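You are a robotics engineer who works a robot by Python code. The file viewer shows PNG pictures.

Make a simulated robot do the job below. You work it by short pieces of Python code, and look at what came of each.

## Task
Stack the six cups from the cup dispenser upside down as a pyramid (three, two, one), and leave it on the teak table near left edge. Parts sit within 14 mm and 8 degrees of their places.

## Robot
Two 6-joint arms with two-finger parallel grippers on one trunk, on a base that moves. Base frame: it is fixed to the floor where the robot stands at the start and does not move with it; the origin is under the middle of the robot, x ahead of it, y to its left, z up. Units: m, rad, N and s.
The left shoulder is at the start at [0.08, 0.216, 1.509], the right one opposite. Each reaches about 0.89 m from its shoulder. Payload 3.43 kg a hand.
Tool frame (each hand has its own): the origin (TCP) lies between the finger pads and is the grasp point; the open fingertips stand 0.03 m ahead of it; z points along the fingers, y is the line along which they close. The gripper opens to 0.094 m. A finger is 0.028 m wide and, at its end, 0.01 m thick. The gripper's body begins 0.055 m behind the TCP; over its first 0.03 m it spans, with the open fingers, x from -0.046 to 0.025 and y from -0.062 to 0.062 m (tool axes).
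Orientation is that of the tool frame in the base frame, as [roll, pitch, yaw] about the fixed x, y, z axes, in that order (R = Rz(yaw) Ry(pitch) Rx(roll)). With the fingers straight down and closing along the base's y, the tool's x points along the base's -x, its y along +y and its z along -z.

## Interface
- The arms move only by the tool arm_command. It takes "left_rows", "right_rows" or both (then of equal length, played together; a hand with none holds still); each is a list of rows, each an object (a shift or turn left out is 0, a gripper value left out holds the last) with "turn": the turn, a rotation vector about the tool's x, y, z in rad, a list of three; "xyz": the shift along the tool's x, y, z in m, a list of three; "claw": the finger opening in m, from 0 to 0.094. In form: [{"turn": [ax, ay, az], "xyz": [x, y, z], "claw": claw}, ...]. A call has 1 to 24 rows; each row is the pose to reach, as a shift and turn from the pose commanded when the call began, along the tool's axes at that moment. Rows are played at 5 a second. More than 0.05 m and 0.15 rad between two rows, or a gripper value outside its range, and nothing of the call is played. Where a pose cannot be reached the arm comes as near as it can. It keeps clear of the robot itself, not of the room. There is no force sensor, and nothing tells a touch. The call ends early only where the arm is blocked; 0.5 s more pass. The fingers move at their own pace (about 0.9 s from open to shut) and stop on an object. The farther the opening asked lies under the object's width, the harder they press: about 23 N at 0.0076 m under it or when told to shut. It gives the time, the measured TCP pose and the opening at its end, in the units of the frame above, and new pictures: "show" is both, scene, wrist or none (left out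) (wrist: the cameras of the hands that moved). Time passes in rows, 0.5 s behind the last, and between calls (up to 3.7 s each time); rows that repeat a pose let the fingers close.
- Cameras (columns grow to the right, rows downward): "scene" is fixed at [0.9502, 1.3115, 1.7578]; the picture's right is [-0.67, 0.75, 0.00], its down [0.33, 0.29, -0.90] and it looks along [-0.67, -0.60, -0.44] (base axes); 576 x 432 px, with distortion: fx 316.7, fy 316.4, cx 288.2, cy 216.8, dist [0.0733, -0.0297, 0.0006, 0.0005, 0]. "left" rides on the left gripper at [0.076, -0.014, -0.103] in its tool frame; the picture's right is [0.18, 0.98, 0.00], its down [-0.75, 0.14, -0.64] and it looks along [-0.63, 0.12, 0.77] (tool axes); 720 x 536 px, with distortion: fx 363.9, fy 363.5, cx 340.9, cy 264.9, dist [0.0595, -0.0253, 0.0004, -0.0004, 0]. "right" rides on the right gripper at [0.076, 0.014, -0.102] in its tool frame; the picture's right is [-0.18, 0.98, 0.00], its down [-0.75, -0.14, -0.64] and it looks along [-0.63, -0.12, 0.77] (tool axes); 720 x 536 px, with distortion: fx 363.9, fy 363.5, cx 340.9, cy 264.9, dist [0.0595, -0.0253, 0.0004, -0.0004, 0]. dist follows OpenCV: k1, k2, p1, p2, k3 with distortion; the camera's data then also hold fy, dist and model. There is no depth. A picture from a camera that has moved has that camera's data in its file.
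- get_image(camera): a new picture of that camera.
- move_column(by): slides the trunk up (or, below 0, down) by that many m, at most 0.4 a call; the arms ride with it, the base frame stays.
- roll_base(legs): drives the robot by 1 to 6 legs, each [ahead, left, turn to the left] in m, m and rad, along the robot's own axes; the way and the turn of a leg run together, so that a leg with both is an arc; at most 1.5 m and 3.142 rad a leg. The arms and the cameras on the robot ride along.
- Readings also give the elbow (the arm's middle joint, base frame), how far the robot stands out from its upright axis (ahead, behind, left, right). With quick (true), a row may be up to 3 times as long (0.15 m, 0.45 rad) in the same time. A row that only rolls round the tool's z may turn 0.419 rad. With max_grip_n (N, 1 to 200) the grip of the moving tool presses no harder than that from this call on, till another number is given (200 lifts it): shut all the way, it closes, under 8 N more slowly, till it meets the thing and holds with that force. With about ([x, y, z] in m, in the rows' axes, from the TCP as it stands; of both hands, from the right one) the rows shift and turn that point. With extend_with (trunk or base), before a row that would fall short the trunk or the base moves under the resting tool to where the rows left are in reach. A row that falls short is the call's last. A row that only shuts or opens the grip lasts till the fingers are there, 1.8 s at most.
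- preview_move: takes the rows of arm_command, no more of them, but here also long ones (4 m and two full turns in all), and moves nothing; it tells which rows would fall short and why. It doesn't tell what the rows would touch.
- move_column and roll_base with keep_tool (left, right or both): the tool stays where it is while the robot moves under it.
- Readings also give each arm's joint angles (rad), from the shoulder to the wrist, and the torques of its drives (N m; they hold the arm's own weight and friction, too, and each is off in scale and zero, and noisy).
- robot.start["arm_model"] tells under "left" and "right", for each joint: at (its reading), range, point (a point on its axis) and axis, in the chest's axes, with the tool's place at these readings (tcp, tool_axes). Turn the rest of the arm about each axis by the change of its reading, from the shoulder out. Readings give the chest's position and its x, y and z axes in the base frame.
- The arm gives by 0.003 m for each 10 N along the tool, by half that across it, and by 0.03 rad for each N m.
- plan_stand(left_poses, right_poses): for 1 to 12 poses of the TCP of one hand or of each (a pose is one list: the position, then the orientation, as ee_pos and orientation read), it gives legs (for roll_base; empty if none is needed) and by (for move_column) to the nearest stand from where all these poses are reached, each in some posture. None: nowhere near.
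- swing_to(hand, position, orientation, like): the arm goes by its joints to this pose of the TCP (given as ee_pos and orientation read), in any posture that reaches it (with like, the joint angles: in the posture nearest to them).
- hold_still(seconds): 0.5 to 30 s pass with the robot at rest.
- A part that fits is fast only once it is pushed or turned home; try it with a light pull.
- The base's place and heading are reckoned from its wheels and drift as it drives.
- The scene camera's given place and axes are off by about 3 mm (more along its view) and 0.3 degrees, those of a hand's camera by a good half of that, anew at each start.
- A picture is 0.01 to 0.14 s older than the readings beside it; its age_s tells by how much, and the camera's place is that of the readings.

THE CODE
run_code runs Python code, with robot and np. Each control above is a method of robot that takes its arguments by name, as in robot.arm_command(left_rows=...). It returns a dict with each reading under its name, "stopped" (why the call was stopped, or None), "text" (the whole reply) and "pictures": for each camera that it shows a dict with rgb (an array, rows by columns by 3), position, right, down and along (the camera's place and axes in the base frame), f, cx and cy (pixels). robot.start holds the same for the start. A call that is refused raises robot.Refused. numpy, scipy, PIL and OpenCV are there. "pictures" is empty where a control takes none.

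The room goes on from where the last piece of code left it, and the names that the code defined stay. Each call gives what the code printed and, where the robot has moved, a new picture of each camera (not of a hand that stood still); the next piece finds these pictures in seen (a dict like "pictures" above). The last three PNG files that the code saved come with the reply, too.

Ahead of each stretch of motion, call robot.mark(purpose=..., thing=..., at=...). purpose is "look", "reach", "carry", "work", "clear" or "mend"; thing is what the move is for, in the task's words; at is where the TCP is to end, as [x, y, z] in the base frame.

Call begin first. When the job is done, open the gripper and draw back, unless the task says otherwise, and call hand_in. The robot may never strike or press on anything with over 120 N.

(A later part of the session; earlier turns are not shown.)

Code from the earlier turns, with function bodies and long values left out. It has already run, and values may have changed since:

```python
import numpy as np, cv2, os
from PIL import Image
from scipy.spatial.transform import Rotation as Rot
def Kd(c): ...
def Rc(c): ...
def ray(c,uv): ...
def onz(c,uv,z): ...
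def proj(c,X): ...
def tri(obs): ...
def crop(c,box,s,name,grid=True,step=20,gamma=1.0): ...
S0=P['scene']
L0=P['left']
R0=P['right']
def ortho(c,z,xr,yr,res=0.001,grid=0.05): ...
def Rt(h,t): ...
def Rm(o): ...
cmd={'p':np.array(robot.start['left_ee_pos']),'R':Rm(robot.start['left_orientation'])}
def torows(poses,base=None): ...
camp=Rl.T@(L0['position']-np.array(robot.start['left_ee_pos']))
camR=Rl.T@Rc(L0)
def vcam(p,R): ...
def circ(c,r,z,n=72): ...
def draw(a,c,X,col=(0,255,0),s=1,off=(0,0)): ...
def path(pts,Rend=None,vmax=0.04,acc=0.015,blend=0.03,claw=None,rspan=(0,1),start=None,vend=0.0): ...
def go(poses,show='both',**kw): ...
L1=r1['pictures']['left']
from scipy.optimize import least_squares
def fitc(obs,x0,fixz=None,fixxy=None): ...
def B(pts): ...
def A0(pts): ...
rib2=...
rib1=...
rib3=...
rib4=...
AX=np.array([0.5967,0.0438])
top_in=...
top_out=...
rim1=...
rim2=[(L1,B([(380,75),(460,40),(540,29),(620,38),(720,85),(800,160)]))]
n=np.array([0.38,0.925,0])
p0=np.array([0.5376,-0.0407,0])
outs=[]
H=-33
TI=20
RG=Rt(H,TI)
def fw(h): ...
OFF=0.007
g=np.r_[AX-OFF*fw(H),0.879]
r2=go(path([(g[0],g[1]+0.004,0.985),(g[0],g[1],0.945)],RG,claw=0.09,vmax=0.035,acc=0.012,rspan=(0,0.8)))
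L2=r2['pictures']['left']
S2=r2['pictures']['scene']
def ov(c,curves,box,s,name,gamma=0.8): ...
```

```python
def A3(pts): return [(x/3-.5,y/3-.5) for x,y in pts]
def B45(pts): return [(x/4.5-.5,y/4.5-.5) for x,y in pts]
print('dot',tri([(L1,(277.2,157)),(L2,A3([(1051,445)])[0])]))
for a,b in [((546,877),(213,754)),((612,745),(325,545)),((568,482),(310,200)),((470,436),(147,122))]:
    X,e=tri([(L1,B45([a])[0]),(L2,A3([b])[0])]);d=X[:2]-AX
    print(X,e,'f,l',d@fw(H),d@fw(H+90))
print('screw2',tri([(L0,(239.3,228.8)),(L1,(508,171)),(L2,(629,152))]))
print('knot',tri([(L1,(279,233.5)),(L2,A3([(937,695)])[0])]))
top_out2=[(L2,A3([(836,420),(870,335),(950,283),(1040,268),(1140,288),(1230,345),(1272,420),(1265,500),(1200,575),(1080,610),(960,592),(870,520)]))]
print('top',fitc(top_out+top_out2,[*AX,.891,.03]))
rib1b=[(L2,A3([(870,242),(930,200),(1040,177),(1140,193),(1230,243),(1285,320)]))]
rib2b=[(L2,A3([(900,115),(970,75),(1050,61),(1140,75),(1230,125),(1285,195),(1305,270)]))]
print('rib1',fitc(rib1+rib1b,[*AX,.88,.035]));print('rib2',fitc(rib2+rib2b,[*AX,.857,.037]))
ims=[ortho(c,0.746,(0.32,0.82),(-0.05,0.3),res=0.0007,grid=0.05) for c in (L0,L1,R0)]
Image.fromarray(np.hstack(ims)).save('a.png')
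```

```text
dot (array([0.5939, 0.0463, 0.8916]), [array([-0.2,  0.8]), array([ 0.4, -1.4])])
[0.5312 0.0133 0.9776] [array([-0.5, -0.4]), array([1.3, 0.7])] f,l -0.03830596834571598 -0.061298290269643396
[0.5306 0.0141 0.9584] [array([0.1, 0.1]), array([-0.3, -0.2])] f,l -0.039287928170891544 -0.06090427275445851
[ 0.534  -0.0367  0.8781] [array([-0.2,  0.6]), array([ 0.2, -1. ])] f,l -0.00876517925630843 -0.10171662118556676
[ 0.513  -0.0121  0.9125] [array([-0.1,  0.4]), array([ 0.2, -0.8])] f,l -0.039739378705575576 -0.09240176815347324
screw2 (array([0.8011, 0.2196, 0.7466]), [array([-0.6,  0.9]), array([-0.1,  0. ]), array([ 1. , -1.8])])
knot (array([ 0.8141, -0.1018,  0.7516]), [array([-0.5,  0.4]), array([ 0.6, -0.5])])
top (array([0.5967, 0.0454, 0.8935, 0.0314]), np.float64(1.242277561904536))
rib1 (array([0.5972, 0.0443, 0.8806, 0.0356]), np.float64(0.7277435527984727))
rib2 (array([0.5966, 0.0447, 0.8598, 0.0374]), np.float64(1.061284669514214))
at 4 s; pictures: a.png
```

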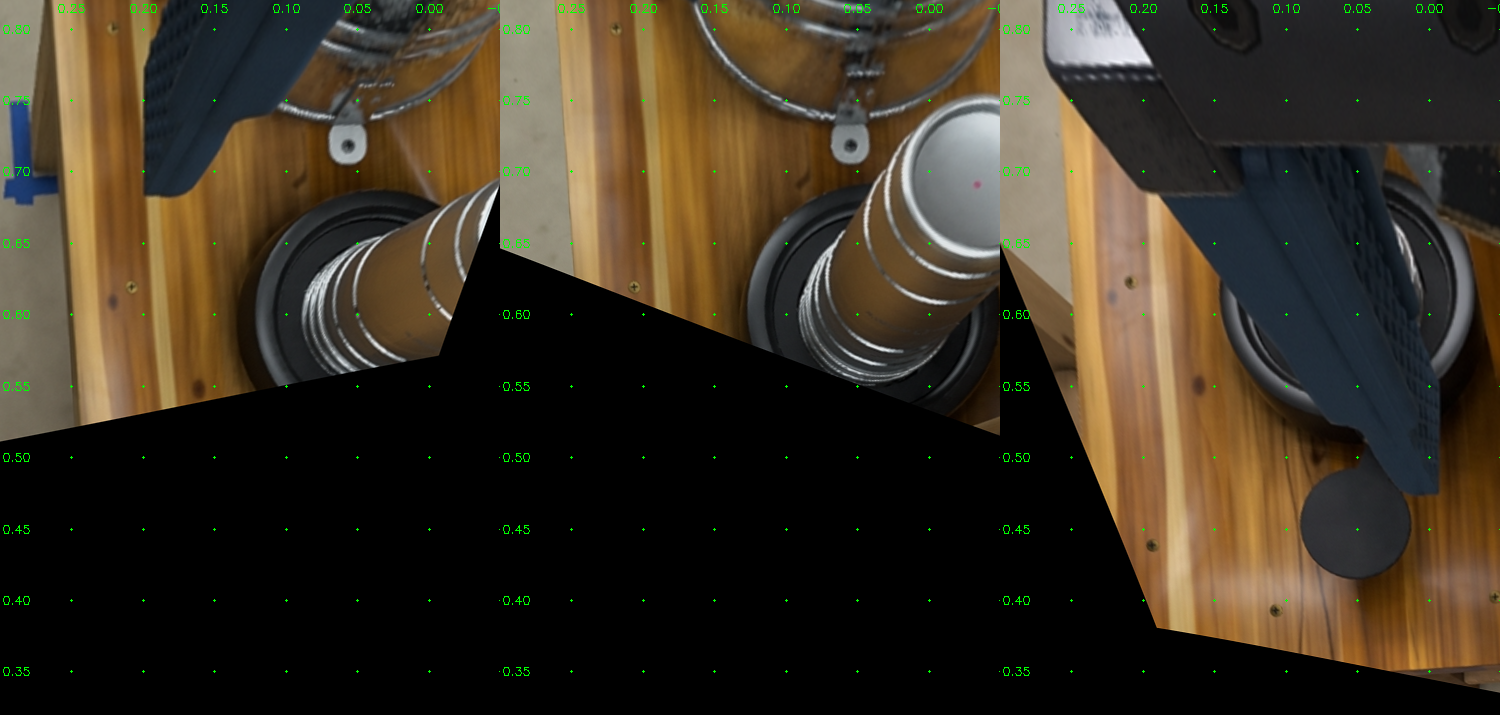

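```python
crop(L2,(0,0,200,480),2.8,'a.png',step=20,gamma=0.55)
crop(L1,(0,0,200,480),2.8,'b.png',step=20,gamma=0.55)
Image.fromarray(np.hstack([np.array(Image.open('b.png')),np.array(Image.open('a.png'))])).save('c.png')
os.remove('a.png');os.remove('b.png')
ct=dict(L0);ct.update(position=camp,right=camR[:,0],down=camR[:,1],along=camR[:,2])
def onx(c,uv,x):
    v=ray(c,uv);return c['position']+v*(x-c['position'][0])/v[0]
for n,uv in [('cover lo L',(112,286)),('cover lo R',(578,344)),('cover hi L',(48,385)),('cover hi R',(630,435)),('blue L',(0,465)),('blue R',(690,535))]:
    print(n,[np.round(onx(ct,uv,x),4) for x in (0.02,0.025)])
for n,uv in [('carr L',(12,352)),('carr L2',(42,300)),('carr R',(611,370))]:
    print(n,[np.round(onx(ct,uv,x),4) for x in (0.008,0.014)])
rr=robot.get_image(camera='right')['pictures']['right']
Image.fromarray(rr['rgb']).save('d.png')
```

```text
cover lo L [array([ 0.02  , -0.0488, -0.05  ]), array([ 0.025 , -0.0458, -0.0546])]
cover lo R [array([ 0.02  ,  0.0497, -0.0497]), array([ 0.025 ,  0.044 , -0.0543])]
cover hi L [array([ 0.02 , -0.048, -0.071]), array([ 0.025 , -0.0451, -0.0737])]
cover hi R [array([ 0.02  ,  0.0487, -0.0699]), array([ 0.025 ,  0.043 , -0.0728])]
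blue L [array([ 0.02  , -0.0473, -0.082 ]), array([ 0.025 , -0.0444, -0.0837])]
blue R [array([ 0.02  ,  0.0487, -0.0849]), array([ 0.025 ,  0.043 , -0.0864])]
carr L [array([ 0.008 , -0.0646, -0.0585]), array([ 0.014 , -0.0602, -0.0623])]
carr L2 [array([ 0.008 , -0.067 , -0.0454]), array([ 0.014 , -0.0624, -0.0503])]
carr R [array([ 0.008 ,  0.0685, -0.046 ]), array([ 0.014 ,  0.0612, -0.0509])]
at 4 s; pictures: c.png, d.png
```

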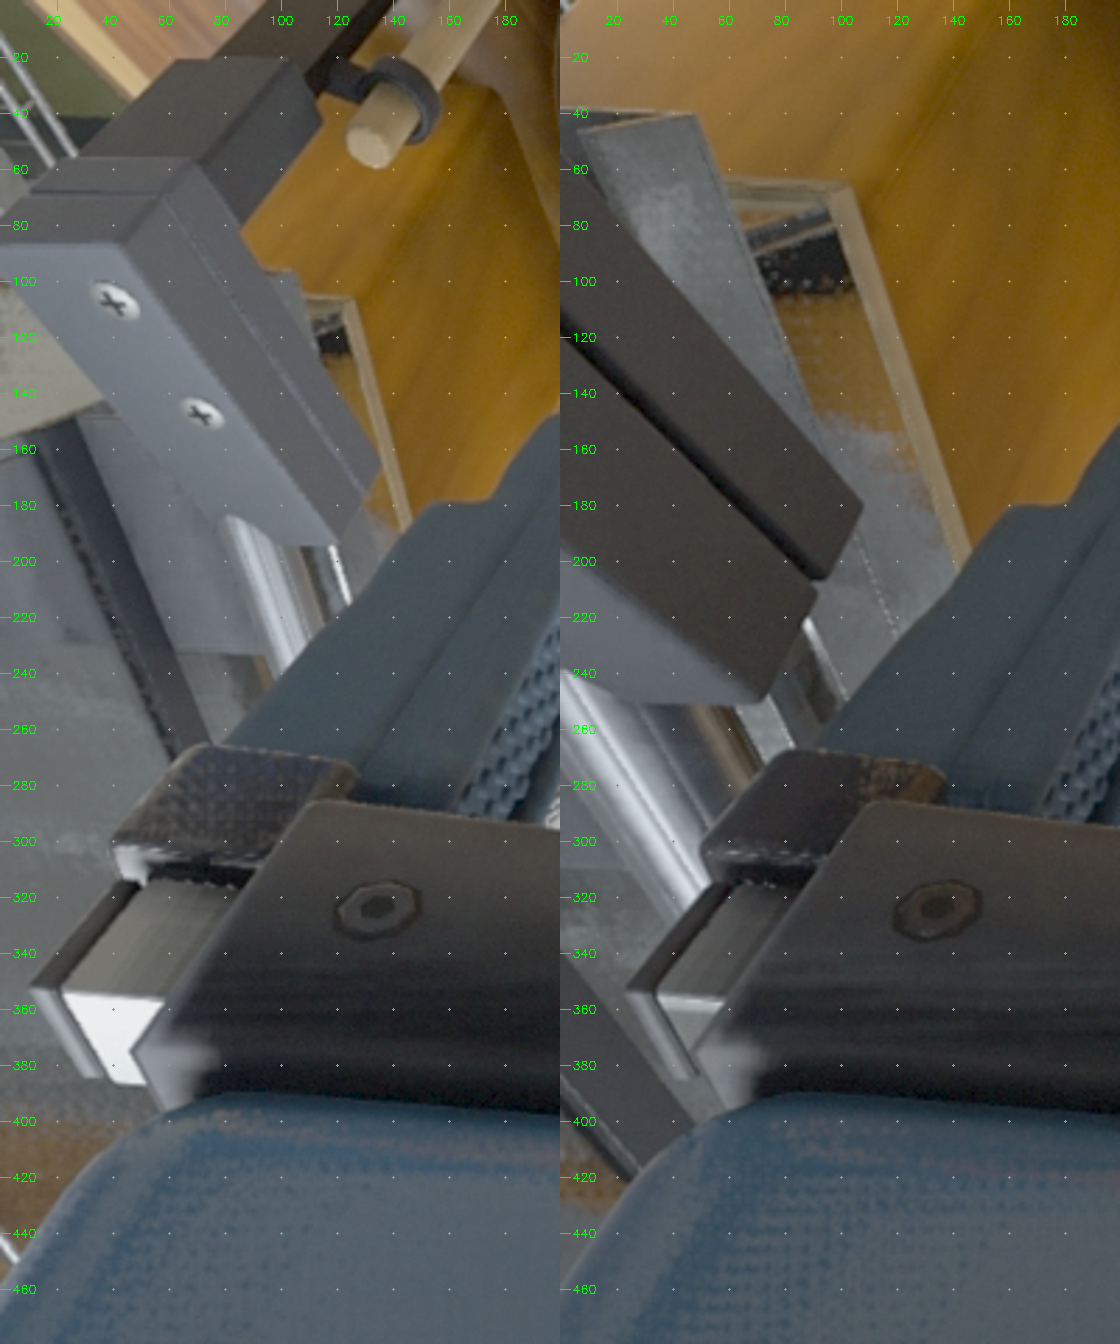

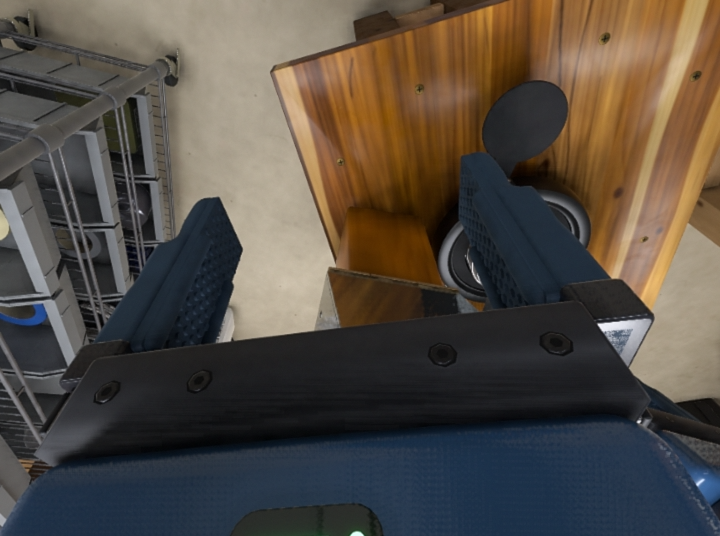

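```python
def line3(obs):
    Ns=[];ds=[]
    for c,a,b in obs:
        n=np.cross(ray(c,a),ray(c,b));n/=np.linalg.norm(n);Ns.append(n);ds.append(n@c['position'])
    Ns=np.array(Ns);U,S,Vt=np.linalg.svd(Ns);d=Vt[-1];d=d*np.sign(d[0])
    p=np.linalg.lstsq(np.vstack([Ns,[100,0,0]]),np.r_[ds,53.],rcond=None)[0]
    return p,d,S
print('bar',line3([(L1,(94,190),(107,231)),(L2,(24,252),(58,298)),(S0,(128,259.7),(77,255.7))]))
print('bar',line3([(L1,(94,190),(107,231)),(S0,(128,259.7),(77,255.7))]))
print('bottom edge',line3([(L1,(126,107),(146,188)),(L2,(103,67),(146,201)),(S0,(127,273),(73,269))]))
print('flange edge',line3([(L1,(104,97),(113,127)),(L2,(49,41),(120,228))]))
for uv in [(44,87),(0,87),(95,194)]:
    print(uv,onz(L1,uv,0.9776))
print(onz(L1,(72,58),0.958))
```

```text
bar (array([ 0.53  , -0.0168,  0.9607]), array([ 0.8463, -0.433 ,  0.3103]), array([1.7043, 0.303 , 0.0585]))
bar (array([ 0.53  , -0.0168,  0.9575]), array([ 0.8373, -0.4229,  0.3465]), array([1.3821, 0.2996]))
bottom edge (array([ 0.53  , -0.0354,  0.8755]), array([ 0.8396, -0.3811,  0.3872]), array([1.6896, 0.3813, 0.0008]))
flange edge (array([ 0.53  , -0.015 ,  0.9261]), array([ 0.7912, -0.1717,  0.587 ]), array([1.4128, 0.0637]))
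(44, 87) [0.4832 0.0317 0.9776]
(0, 87) [0.4779 0.0166 0.9776]
(95, 194) [0.5274 0.0017 0.9776]
[0.4834 0.0326 0.958 ]
at 4 s; pictures: none, as the robot has not moved
```

```python
def seg(a,b,n=25): return np.linspace(a,b,n)
OB=[]
for z in np.linspace(0.958,0.978,5):
    OB+= [seg((0.483,0.033,z),(0.531,0.014,z)),seg((0.531,0.014,z),(0.525,-0.002,z),5),seg((0.483,0.033,z),(0.477,0.017,z),5)]
OB+=[seg((0.483,0.033,0.78),(0.483,0.033,0.96)),seg((0.500,0.037,0.75),(0.500,0.037,0.925),40)]
u=np.array([0.912,-0.41,0]);nn=np.array([0.41,0.912,0])
for s in np.linspace(-0.05,0.2,40):
    b=np.array([0.53,-0.0168,0])+0.007*nn+s*u
    OB.append(seg(b+[0,0,0.92+0.42*s],b+[0,0,0.98+0.42*s],10))
    b=np.array([0.5376,-0.0407,0])+0.01*nn+s*u
    OB.append(seg(b+[0,0,0.88+0.42*s],b+[0,0,1.1+0.42*s],20))
OB=np.vstack(OB)
def gboxes(w):
    hw=w/2+0.015
    return {'body':([-0.046,-0.046,-0.10],[0.025,0.046,-0.055]),'carr':([-0.03,-hw,-0.08],[0.016,hw,-0.043]),
            'fingL':([-0.014,-hw,-0.045],[0.014,-w/2,0.03]),'fingR':([-0.014,w/2,-0.045],[0.014,hw,0.03]),
            'wrist':([-0.045,-0.045,-0.25],[0.045,0.045,-0.10]),'cam':([0.03,-0.04,-0.135],[0.10,0.012,-0.08])}
def clear(p,R,w=0.09,O=None):
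    O=OB if O is None else O
    q=(O-p)@R;o={}
    for k,(lo,hi) in gboxes(w).items():
        o[k]=np.linalg.norm(np.maximum(0,np.maximum(np.array(lo)-q,q-np.array(hi))),axis=1).min()
    return o
for t in (15,20,25):
  for h in (-33,-50,-60,-70,-80,-90):
    R=Rt(h,t);xy=AX-OFF*fw(h)
    cs=[clear(np.r_[xy,z],R) for z in np.arange(0.87,1.03,0.005)]
    m={k:round(min(c[k] for c in cs)*1e3) for k in cs[0]}
    pv=robot.preview_move(left_rows=torows([(np.r_[xy,0.875],R,None)]))['text']
    print(t,h,m,pv[:150])
```

```text
15 -33 {'body': 15, 'carr': 1, 'fingL': 7, 'fingR': 106, 'wrist': 16, 'cam': 20} every row is in reach
15 -50 {'body': 23, 'carr': 9, 'fingL': 9, 'fingR': 110, 'wrist': 24, 'cam': 41} every row is in reach
15 -60 {'body': 25, 'carr': 12, 'fingL': 12, 'fingR': 104, 'wrist': 27, 'cam': 51} every row is in reach
15 -70 {'body': 26, 'carr': 12, 'fingL': 12, 'fingR': 97, 'wrist': 27, 'cam': 63} every row is in reach
15 -80 {'body': 24, 'carr': 12, 'fingL': 11, 'fingR': 89, 'wrist': 26, 'cam': 75} every row is in reach
15 -90 {'body': 21, 'carr': 20, 'fingL': 17, 'fingR': 81, 'wrist': 28, 'cam': 86} every row is in reach
20 -33 {'body': 15, 'carr': 1, 'fingL': 3, 'fingR': 106, 'wrist': 16, 'cam': 19} every row is in reach
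20 -50 {'body': 23, 'carr': 9, 'fingL': 9, 'fingR': 109, 'wrist': 24, 'cam': 40} every row is in reach
20 -60 {'body': 26, 'carr': 12, 'fingL': 12, 'fingR': 103, 'wrist': 27, 'cam': 52} every row is in reach
20 -70 {'body': 26, 'carr': 12, 'fingL': 12, 'fingR': 95, 'wrist': 27, 'cam': 65} every row is in reach
20 -80 {'body': 24, 'carr': 15, 'fingL': 10, 'fingR': 87, 'wrist': 30, 'cam': 78} every row is in reach
20 -90 {'body': 23, 'carr': 24, 'fingL': 15, 'fingR': 79, 'wrist': 35, 'cam': 90} every row is in reach
25 -33 {'body': 15, 'carr': 1, 'fingL': 1, 'fingR': 106, 'wrist': 16, 'cam': 18} every row is in reach
25 -50 {'body': 23, 'carr': 9, 'fingL': 9, 'fingR': 108, 'wrist': 24, 'cam': 40} every row is in reach
25 -60 {'body': 26, 'carr': 12, 'fingL': 12, 'fingR': 101, 'wrist': 27, 'cam': 54} every row is in reach
25 -70 {'body': 26, 'carr': 13, 'fingL': 12, 'fingR': 94, 'wrist': 30, 'cam': 68} every row is in reach
25 -80 {'body': 25, 'carr': 19, 'fingL': 10, 'fingR': 86, 'wrist': 36, 'cam': 81} every row is in reach
25 -90 {'body': 27, 'carr': 28, 'fingL': 13, 'fingR': 77, 'wrist': 44, 'cam': 94} every row is in reach
at 4 s; pictures: scene
```

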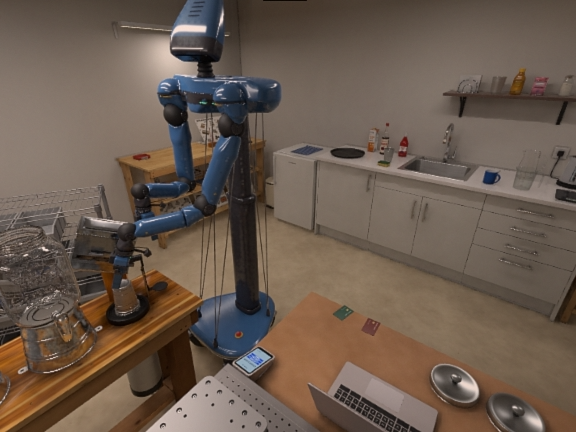

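```python
AX=np.array([0.5968,0.0446]);OFF=0.006;WO=0.086
H=-55;RG=Rt(H,TI)
g=np.r_[AX-OFF*fw(H),0.881]
ps=path([(g[0]+0.002,g[1]+0.003,0.928),(g[0]+0.0005,g[1]+0.0005,0.905),g],RG,claw=WO,vmax=0.014,acc=0.006,blend=0.01,rspan=(0,0.45))
w=0.09
for p,R,c in ps:
    print(np.round(p,4),{k:round(v*1e3) for k,v in clear(p,R,WO).items()})
st=cmd['R']
print([round(float(np.linalg.norm(Rot.from_matrix(a.T@b).as_rotvec())),3) for a,b in zip([st]+[q[1] for q in ps[:-1]],[q[1] for q in ps])])
```

```text
[0.5916 0.0484 0.9421] {'body': 20, 'carr': 5, 'fingL': 5, 'fingR': 106, 'wrist': 48, 'cam': 40}
[0.5937 0.0507 0.9337] {'body': 24, 'carr': 11, 'fingL': 11, 'fingR': 112, 'wrist': 51, 'cam': 44}
[0.5948 0.0516 0.9203] {'body': 27, 'carr': 15, 'fingL': 15, 'fingR': 115, 'wrist': 51, 'cam': 53}
[0.594  0.0503 0.9066] {'body': 26, 'carr': 14, 'fingL': 15, 'fingR': 115, 'wrist': 41, 'cam': 54}
[0.5936 0.0498 0.8931] {'body': 26, 'carr': 14, 'fingL': 23, 'fingR': 116, 'wrist': 32, 'cam': 53}
[0.5934 0.0496 0.8841] {'body': 26, 'carr': 14, 'fingL': 29, 'fingR': 117, 'wrist': 28, 'cam': 51}
[0.5934 0.0495 0.881 ] {'body': 25, 'carr': 13, 'fingL': 29, 'fingR': 118, 'wrist': 27, 'cam': 50}
[0.041, 0.118, 0.177, 0.048, 0.0, 0.0, 0.0]
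at 4 s; pictures: none, as the robot has not moved
```

```python
ps=path([(g[0]+0.002,g[1]+0.003,0.928),(g[0]+0.0005,g[1]+0.0005,0.905),g],RG,claw=WO,vmax=0.012,acc=0.006,blend=0.01,rspan=(0,0.55))
def steps(ps):
    Rs=[cmd['R']]+[q[1] for q in ps];Ps=[cmd['p']]+[q[0] for q in ps]
    return np.round([np.linalg.norm(b-a) for a,b in zip(Ps[:-1],Ps[1:])],3),np.round([np.linalg.norm(Rot.from_matrix(a.T@b).as_rotvec()) for a,b in zip(Rs[:-1],Rs[1:])],3)
print(steps(ps),min(min(clear(p,R,WO).values()) for p,R,c in ps[1:]))
ps+=[(g,RG,WO),(g,RG,0.0)]
r3=go(ps,max_grip_n=10)
L3=r3['pictures']['left'];S3=r3['pictures']['scene']
ov(L3,[circ(AX,0.0314,0.893),circ(AX,0.0475,0.7734),circ(AX,0.0356,0.8806),circ(AX,0.0444,0.7852)],(140,0,560,340),3,'a.png')
crop(S3,(60,190,210,340),7,'b.png',step=10,gamma=0.7)
```

```text
(array([0.003, 0.008, 0.011, 0.011, 0.011, 0.011, 0.008, 0.003]), array([0.029, 0.084, 0.118, 0.118, 0.035, 0.   , 0.   , 0.   ])) 0.009741083131192249
n 10 stopped None t 7.1 pos [0.5937, 0.0494, 0.882] err mm [ 0.3 -0.1  1. ] rot deg [ 0.02 -0.02 -0.14] w 0.0767 chest [0.0005, -0.0003, 1.5077]
at 7 s; pictures: scene, left, a.png, b.png
```

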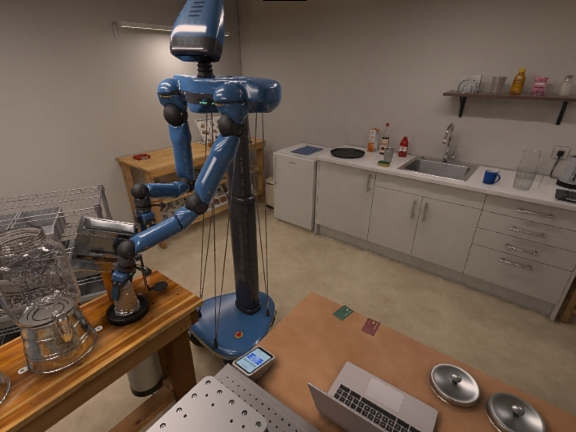

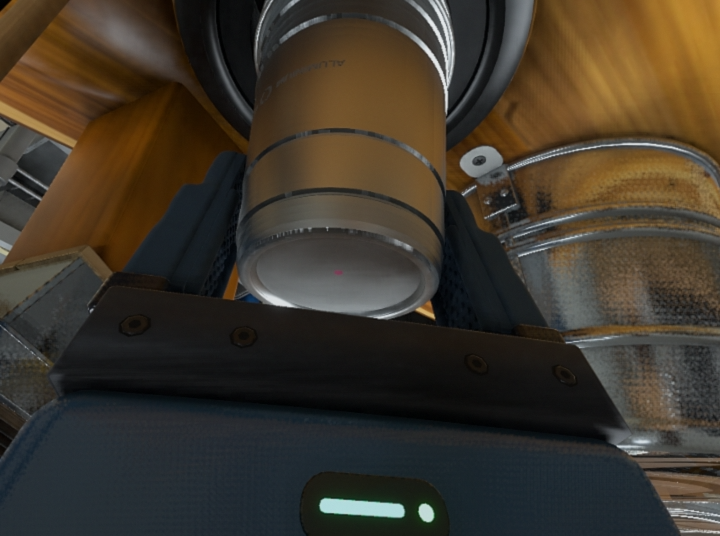

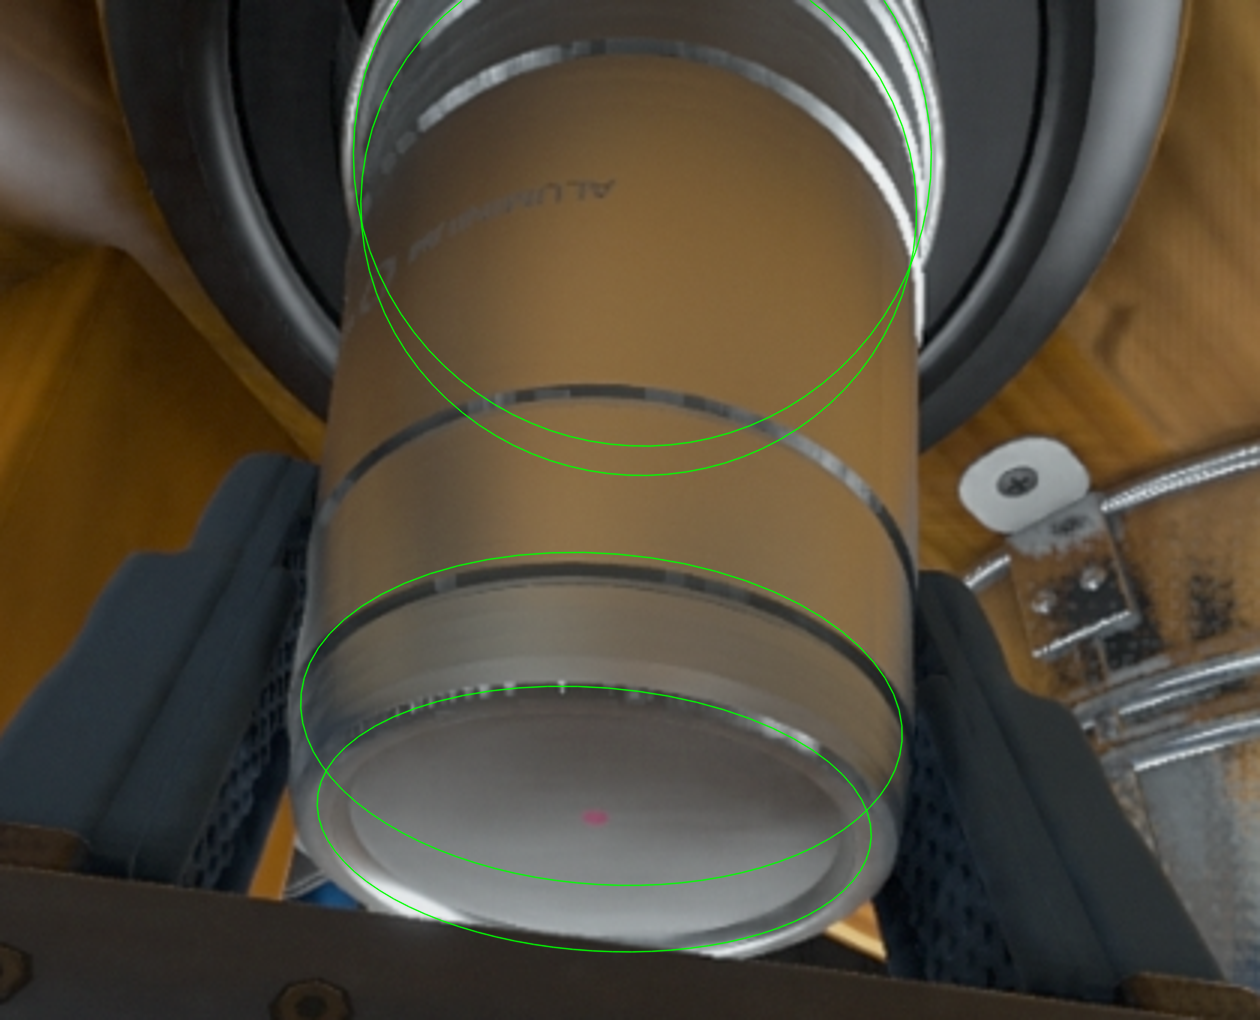

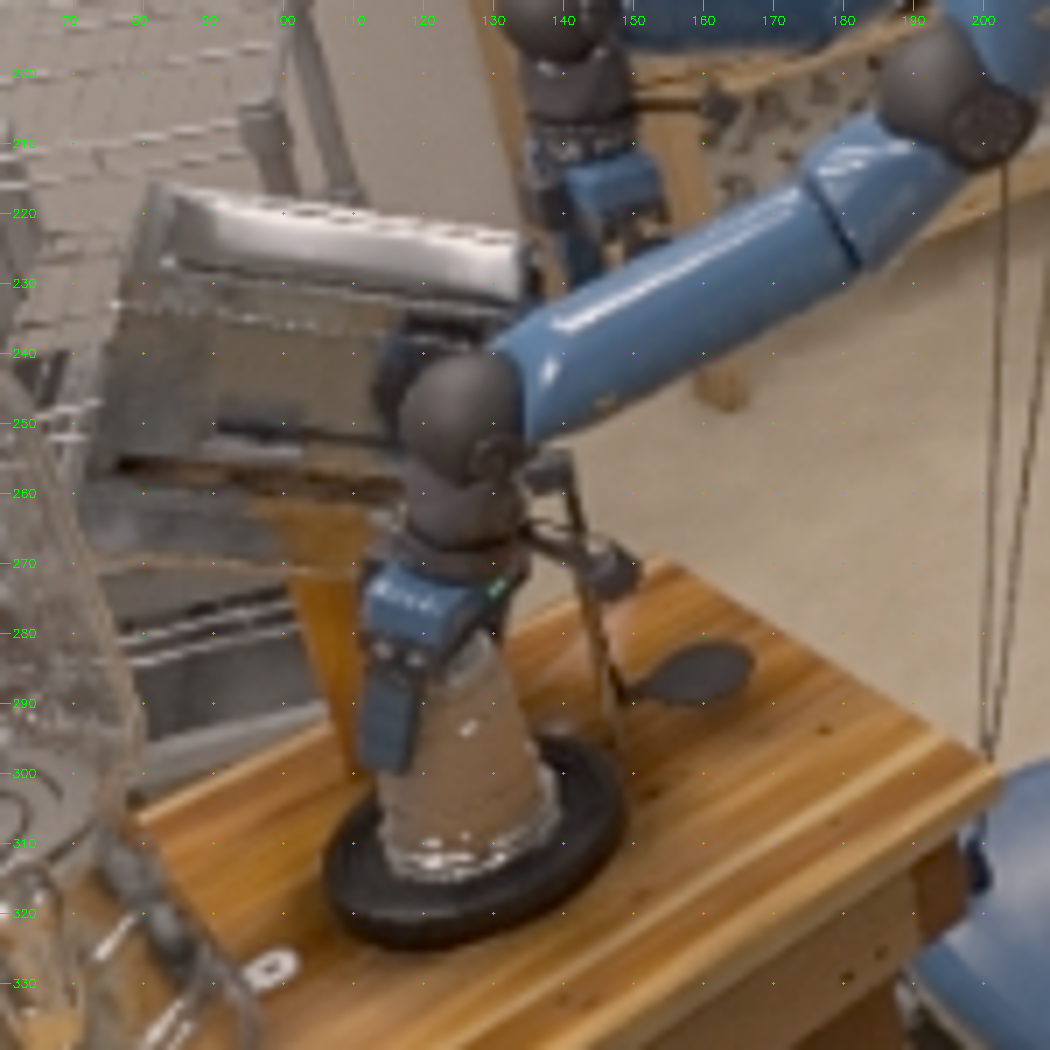

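```python
robot.mark(purpose='carry',thing='first cup, to the bottom row of the pyramid',at=[0.603,0.195,0.857])
r4=go(path([(g[0],g[1],1.0),(g[0]+0.003,g[1]+0.02,1.03)],vmax=0.025,acc=(0.004,0.012),blend=0.02))
L4=r4['pictures']['left'];S4=r4['pictures']['scene']
crop(S4,(60,190,210,340),7,'b.png',step=10,gamma=0.7)
R4=robot.get_image(camera='right')['pictures']['right']
crop(R4,(400,150,720,350),4,'a.png',gamma=0.7)
```

```text
n 11 stopped None t 9.7 pos [0.5967, 0.0686, 1.0296] err mm [ 0.3 -0.9 -0.4] rot deg [ 0.05 -0.07 -0.12] w 0.0761 chest [0.0004, -0.0003, 1.5077]
at 10 s; pictures: scene, left, b.png, a.png
```

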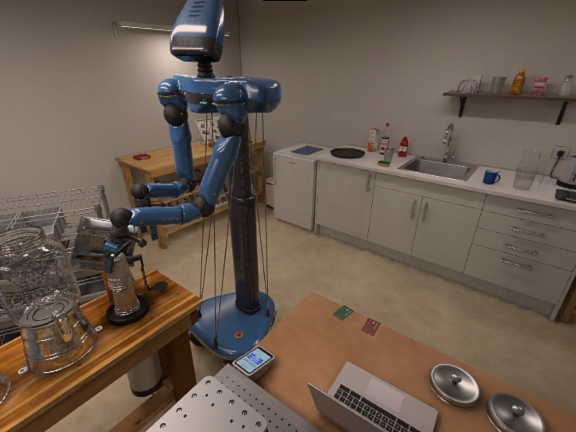

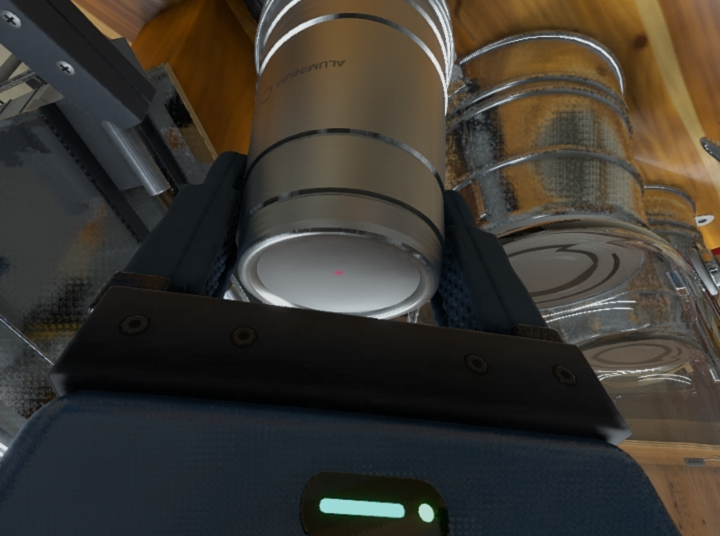

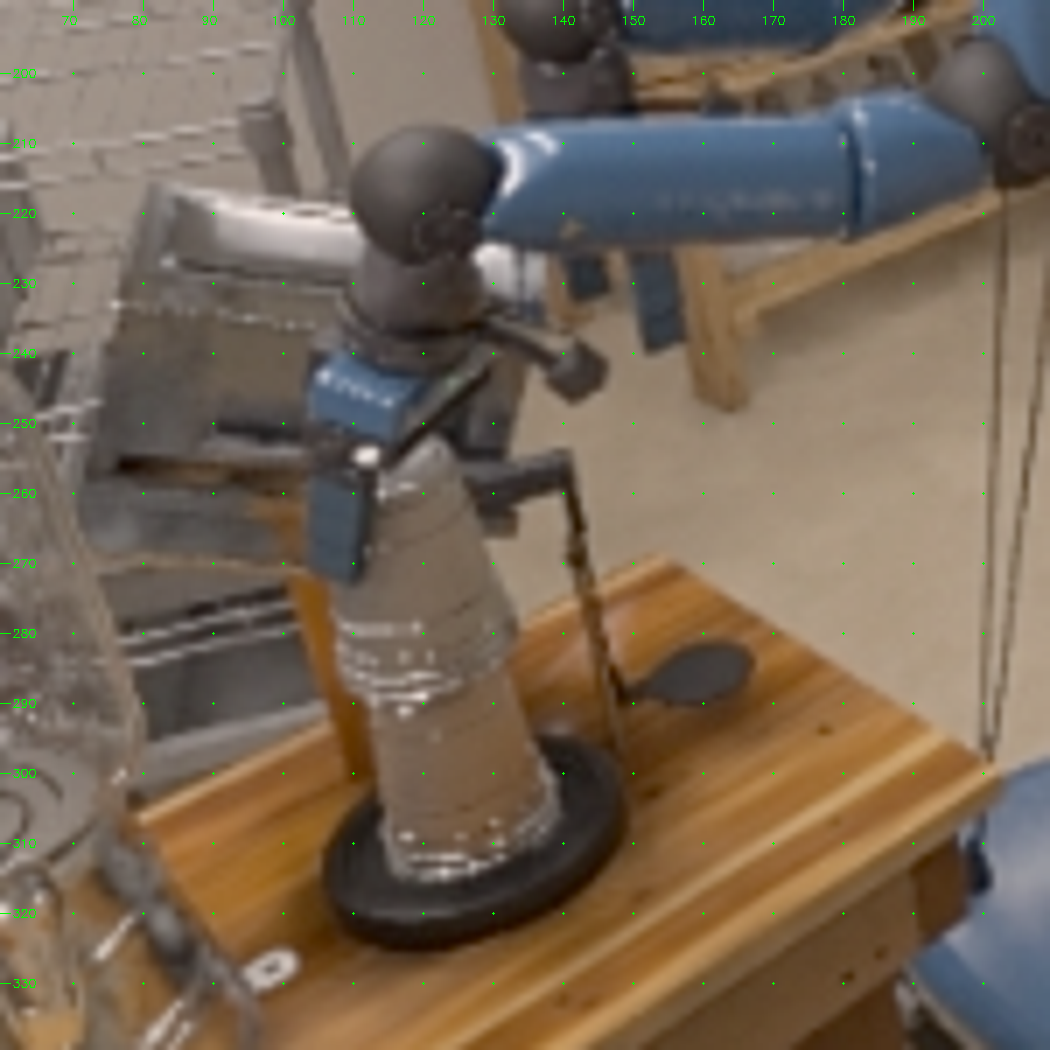

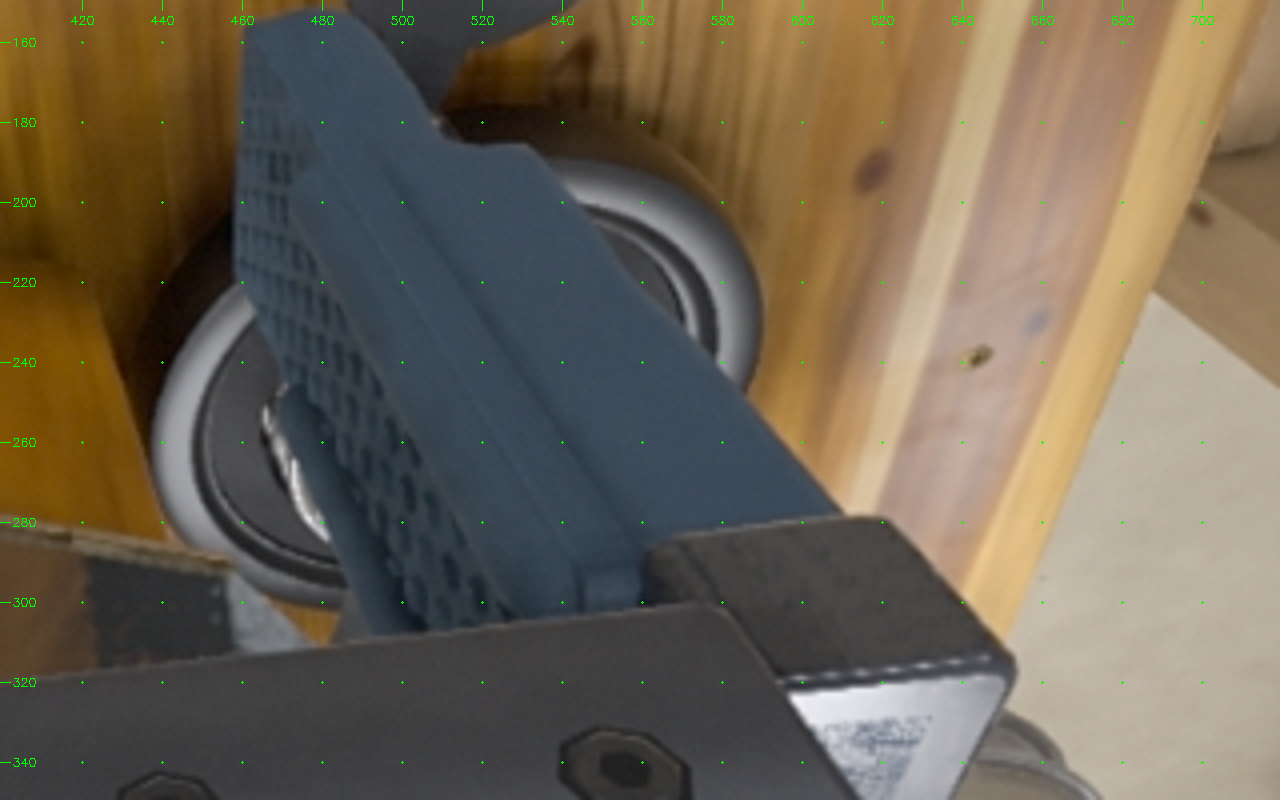

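```python
d=np.array(r4['left_ee_pos'])-np.array(r3['left_ee_pos'])
c4=AX+d[:2]
ov(S4,[circ(c4,0.0485,0.772+d[2]),circ(AX,0.0485,0.772)],(95,245,150,325),16,'a.png',0.7)
a=np.hstack([L3['rgb'][:130,240:470],L4['rgb'][:130,240:470]]);crop(a,(0,0,460,130),3.5,'b.png',grid=False,gamma=0.8)
a=np.hstack([S0['rgb'][245:330,100:155],S3['rgb'][245:330,100:155],S4['rgb'][245:330,100:155]]);crop(a,(0,0,165,85),9,'c.png',grid=False,gamma=0.7)
```

```text
at 10 s; pictures: a.png, b.png, c.png
```

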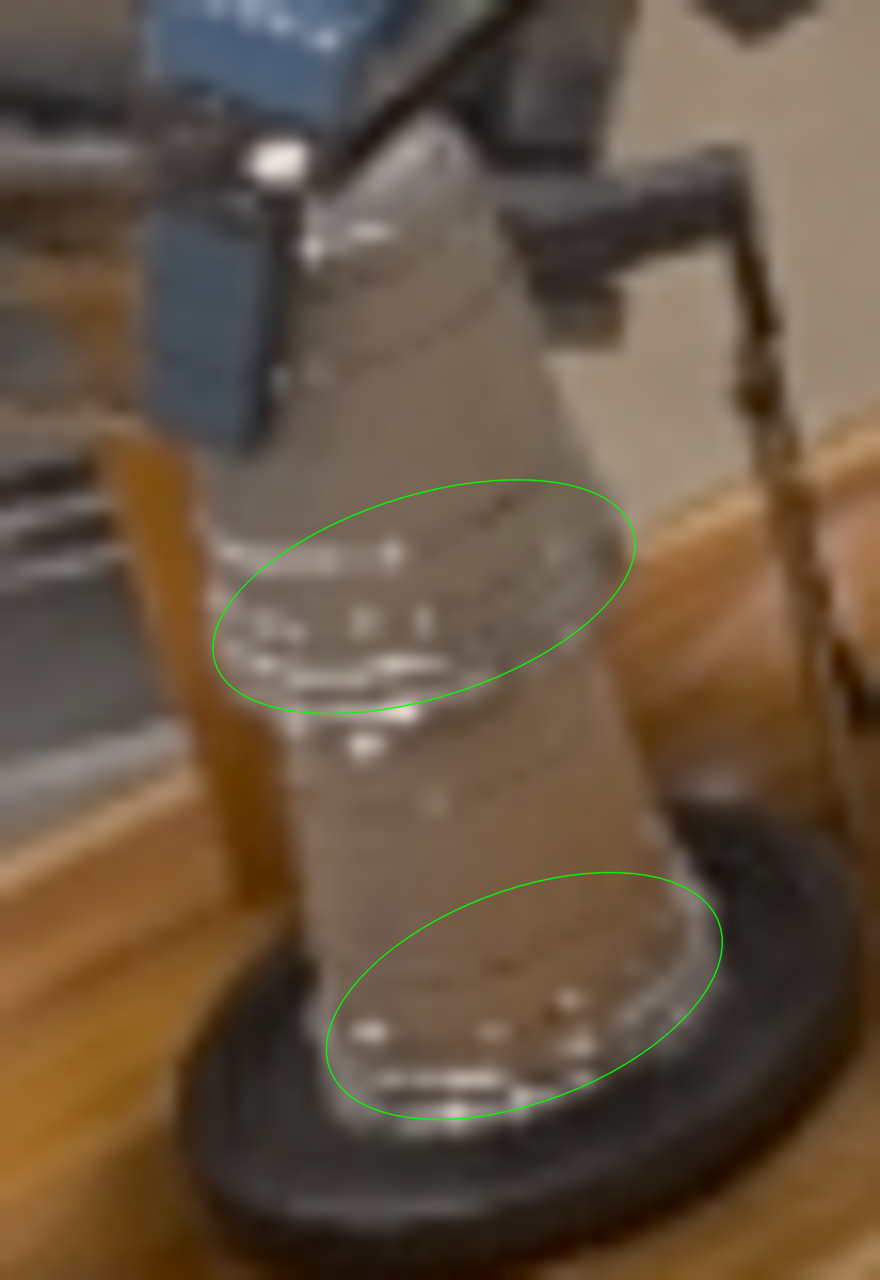

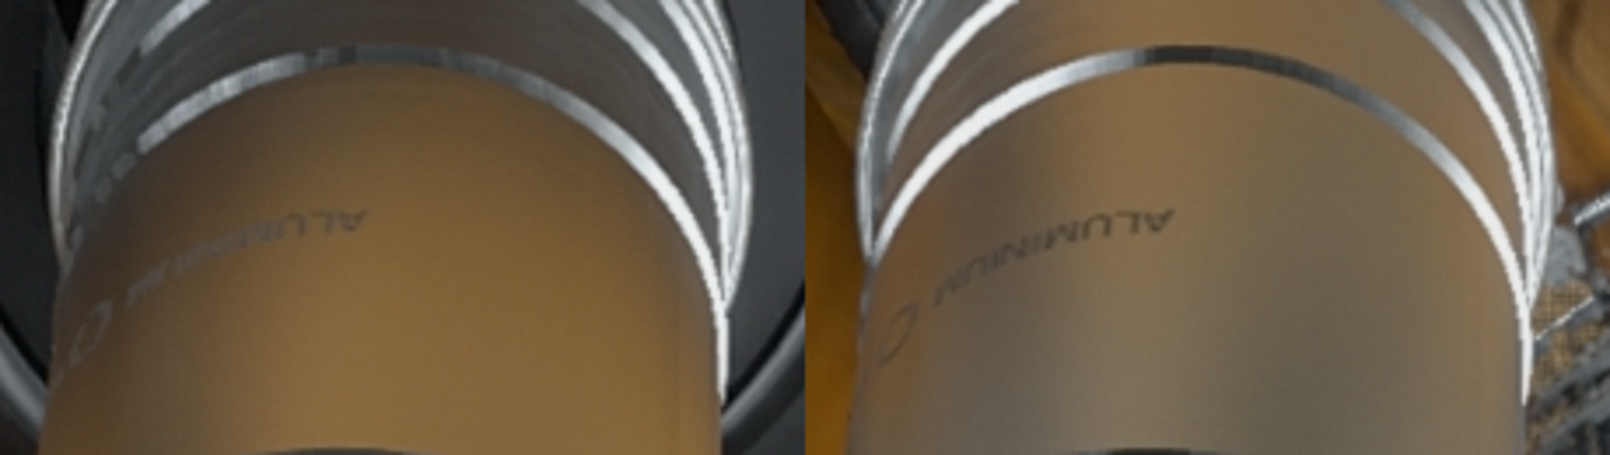

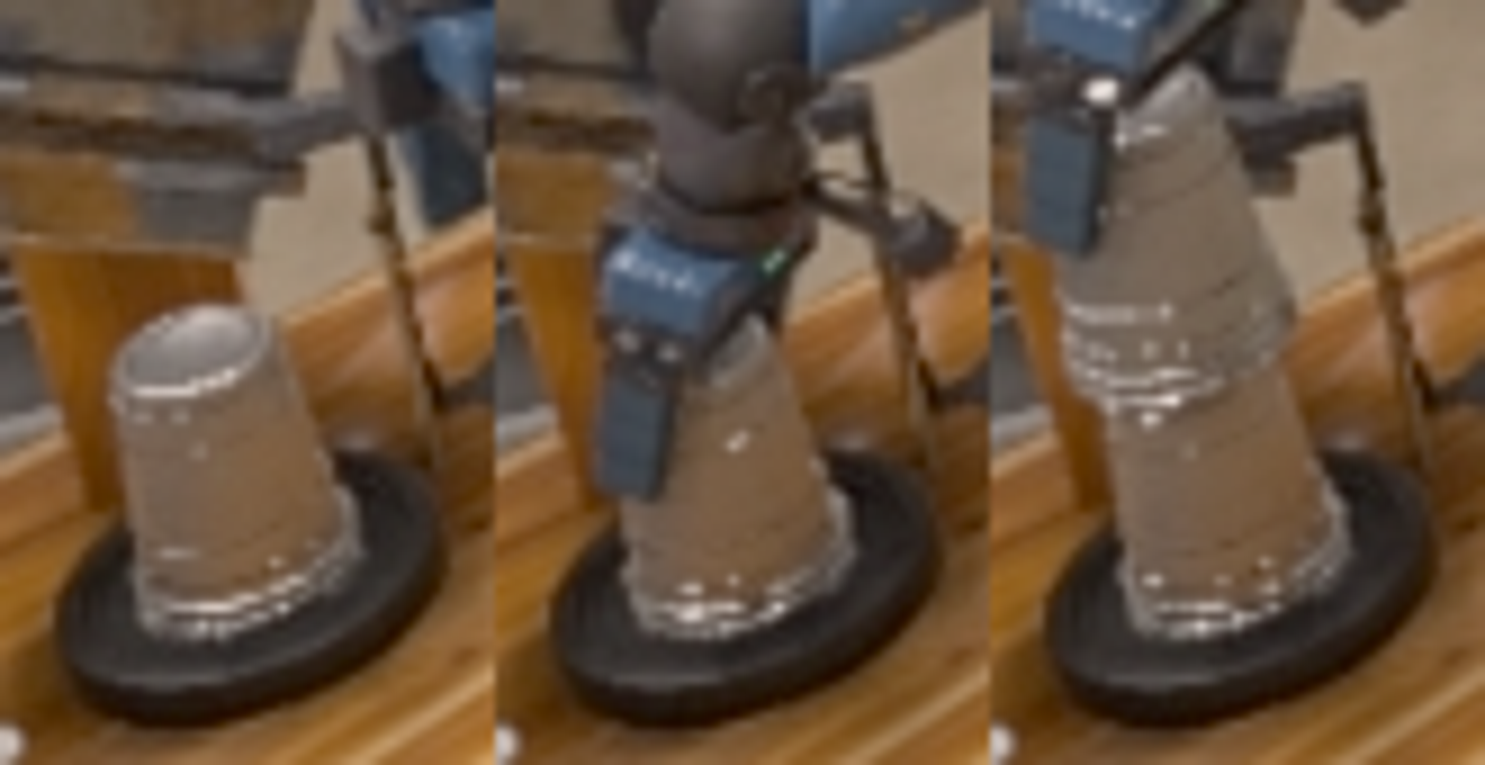

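```python
ua=np.array([np.cos(np.radians(3.0)),np.sin(np.radians(3.0))]);SP=0.100
PC=np.array([0.607,0.1905]);PB=PC-SP*ua;PA=PC-2*SP*ua
print(PA,PB,PC)
HP=-40;RP=Rt(HP,TI)
q=PC-OFF*fw(HP)
ps=path([(q[0],q[1],1.03),(q[0],q[1],0.885)],RP,vmax=0.04,acc=(0.012,0.01),blend=0.07,rspan=(0.1,0.8))
print(steps(ps),robot.preview_move(left_rows=torows(ps+[(np.r_[q,0.855],RP,None)]))['text'])
r5=go(ps)
L5=r5['pictures']['left'];S5=r5['pictures']['scene']
R5=robot.get_image(camera='right')['pictures']['right']
cc=np.array(r5['left_ee_pos'])[:2]+OFF*fw(HP);zr=r5['left_ee_pos'][2]-0.111
ov(S5,[circ(cc,0.0485,zr)],(95,270,175,360),12,'a.png',0.7)
ov(R5,[circ(cc,0.0485,zr),circ(PC,0.0485,0.746)],(540,180,720,340),6,'b.png',0.7)
```

```text
[0.4073 0.18  ] [0.5071 0.1853] [0.607  0.1905]
(array([0.006, 0.017, 0.029, 0.038, 0.038, 0.038, 0.033, 0.024, 0.014,
       0.005]), array([0.   , 0.   , 0.042, 0.058, 0.059, 0.059, 0.043, 0.   , 0.   ,
       0.   ])) every row is in reach
n 10 stopped None t 12.1 pos [0.6039, 0.1936, 0.8835] err mm [ 1.5 -0.8 -1.5] rot deg [-0.02  0.02 -0.1 ] w 0.076 chest [0.0006, -0.0003, 1.5077]
at 12 s; pictures: scene, left, a.png, b.png
```

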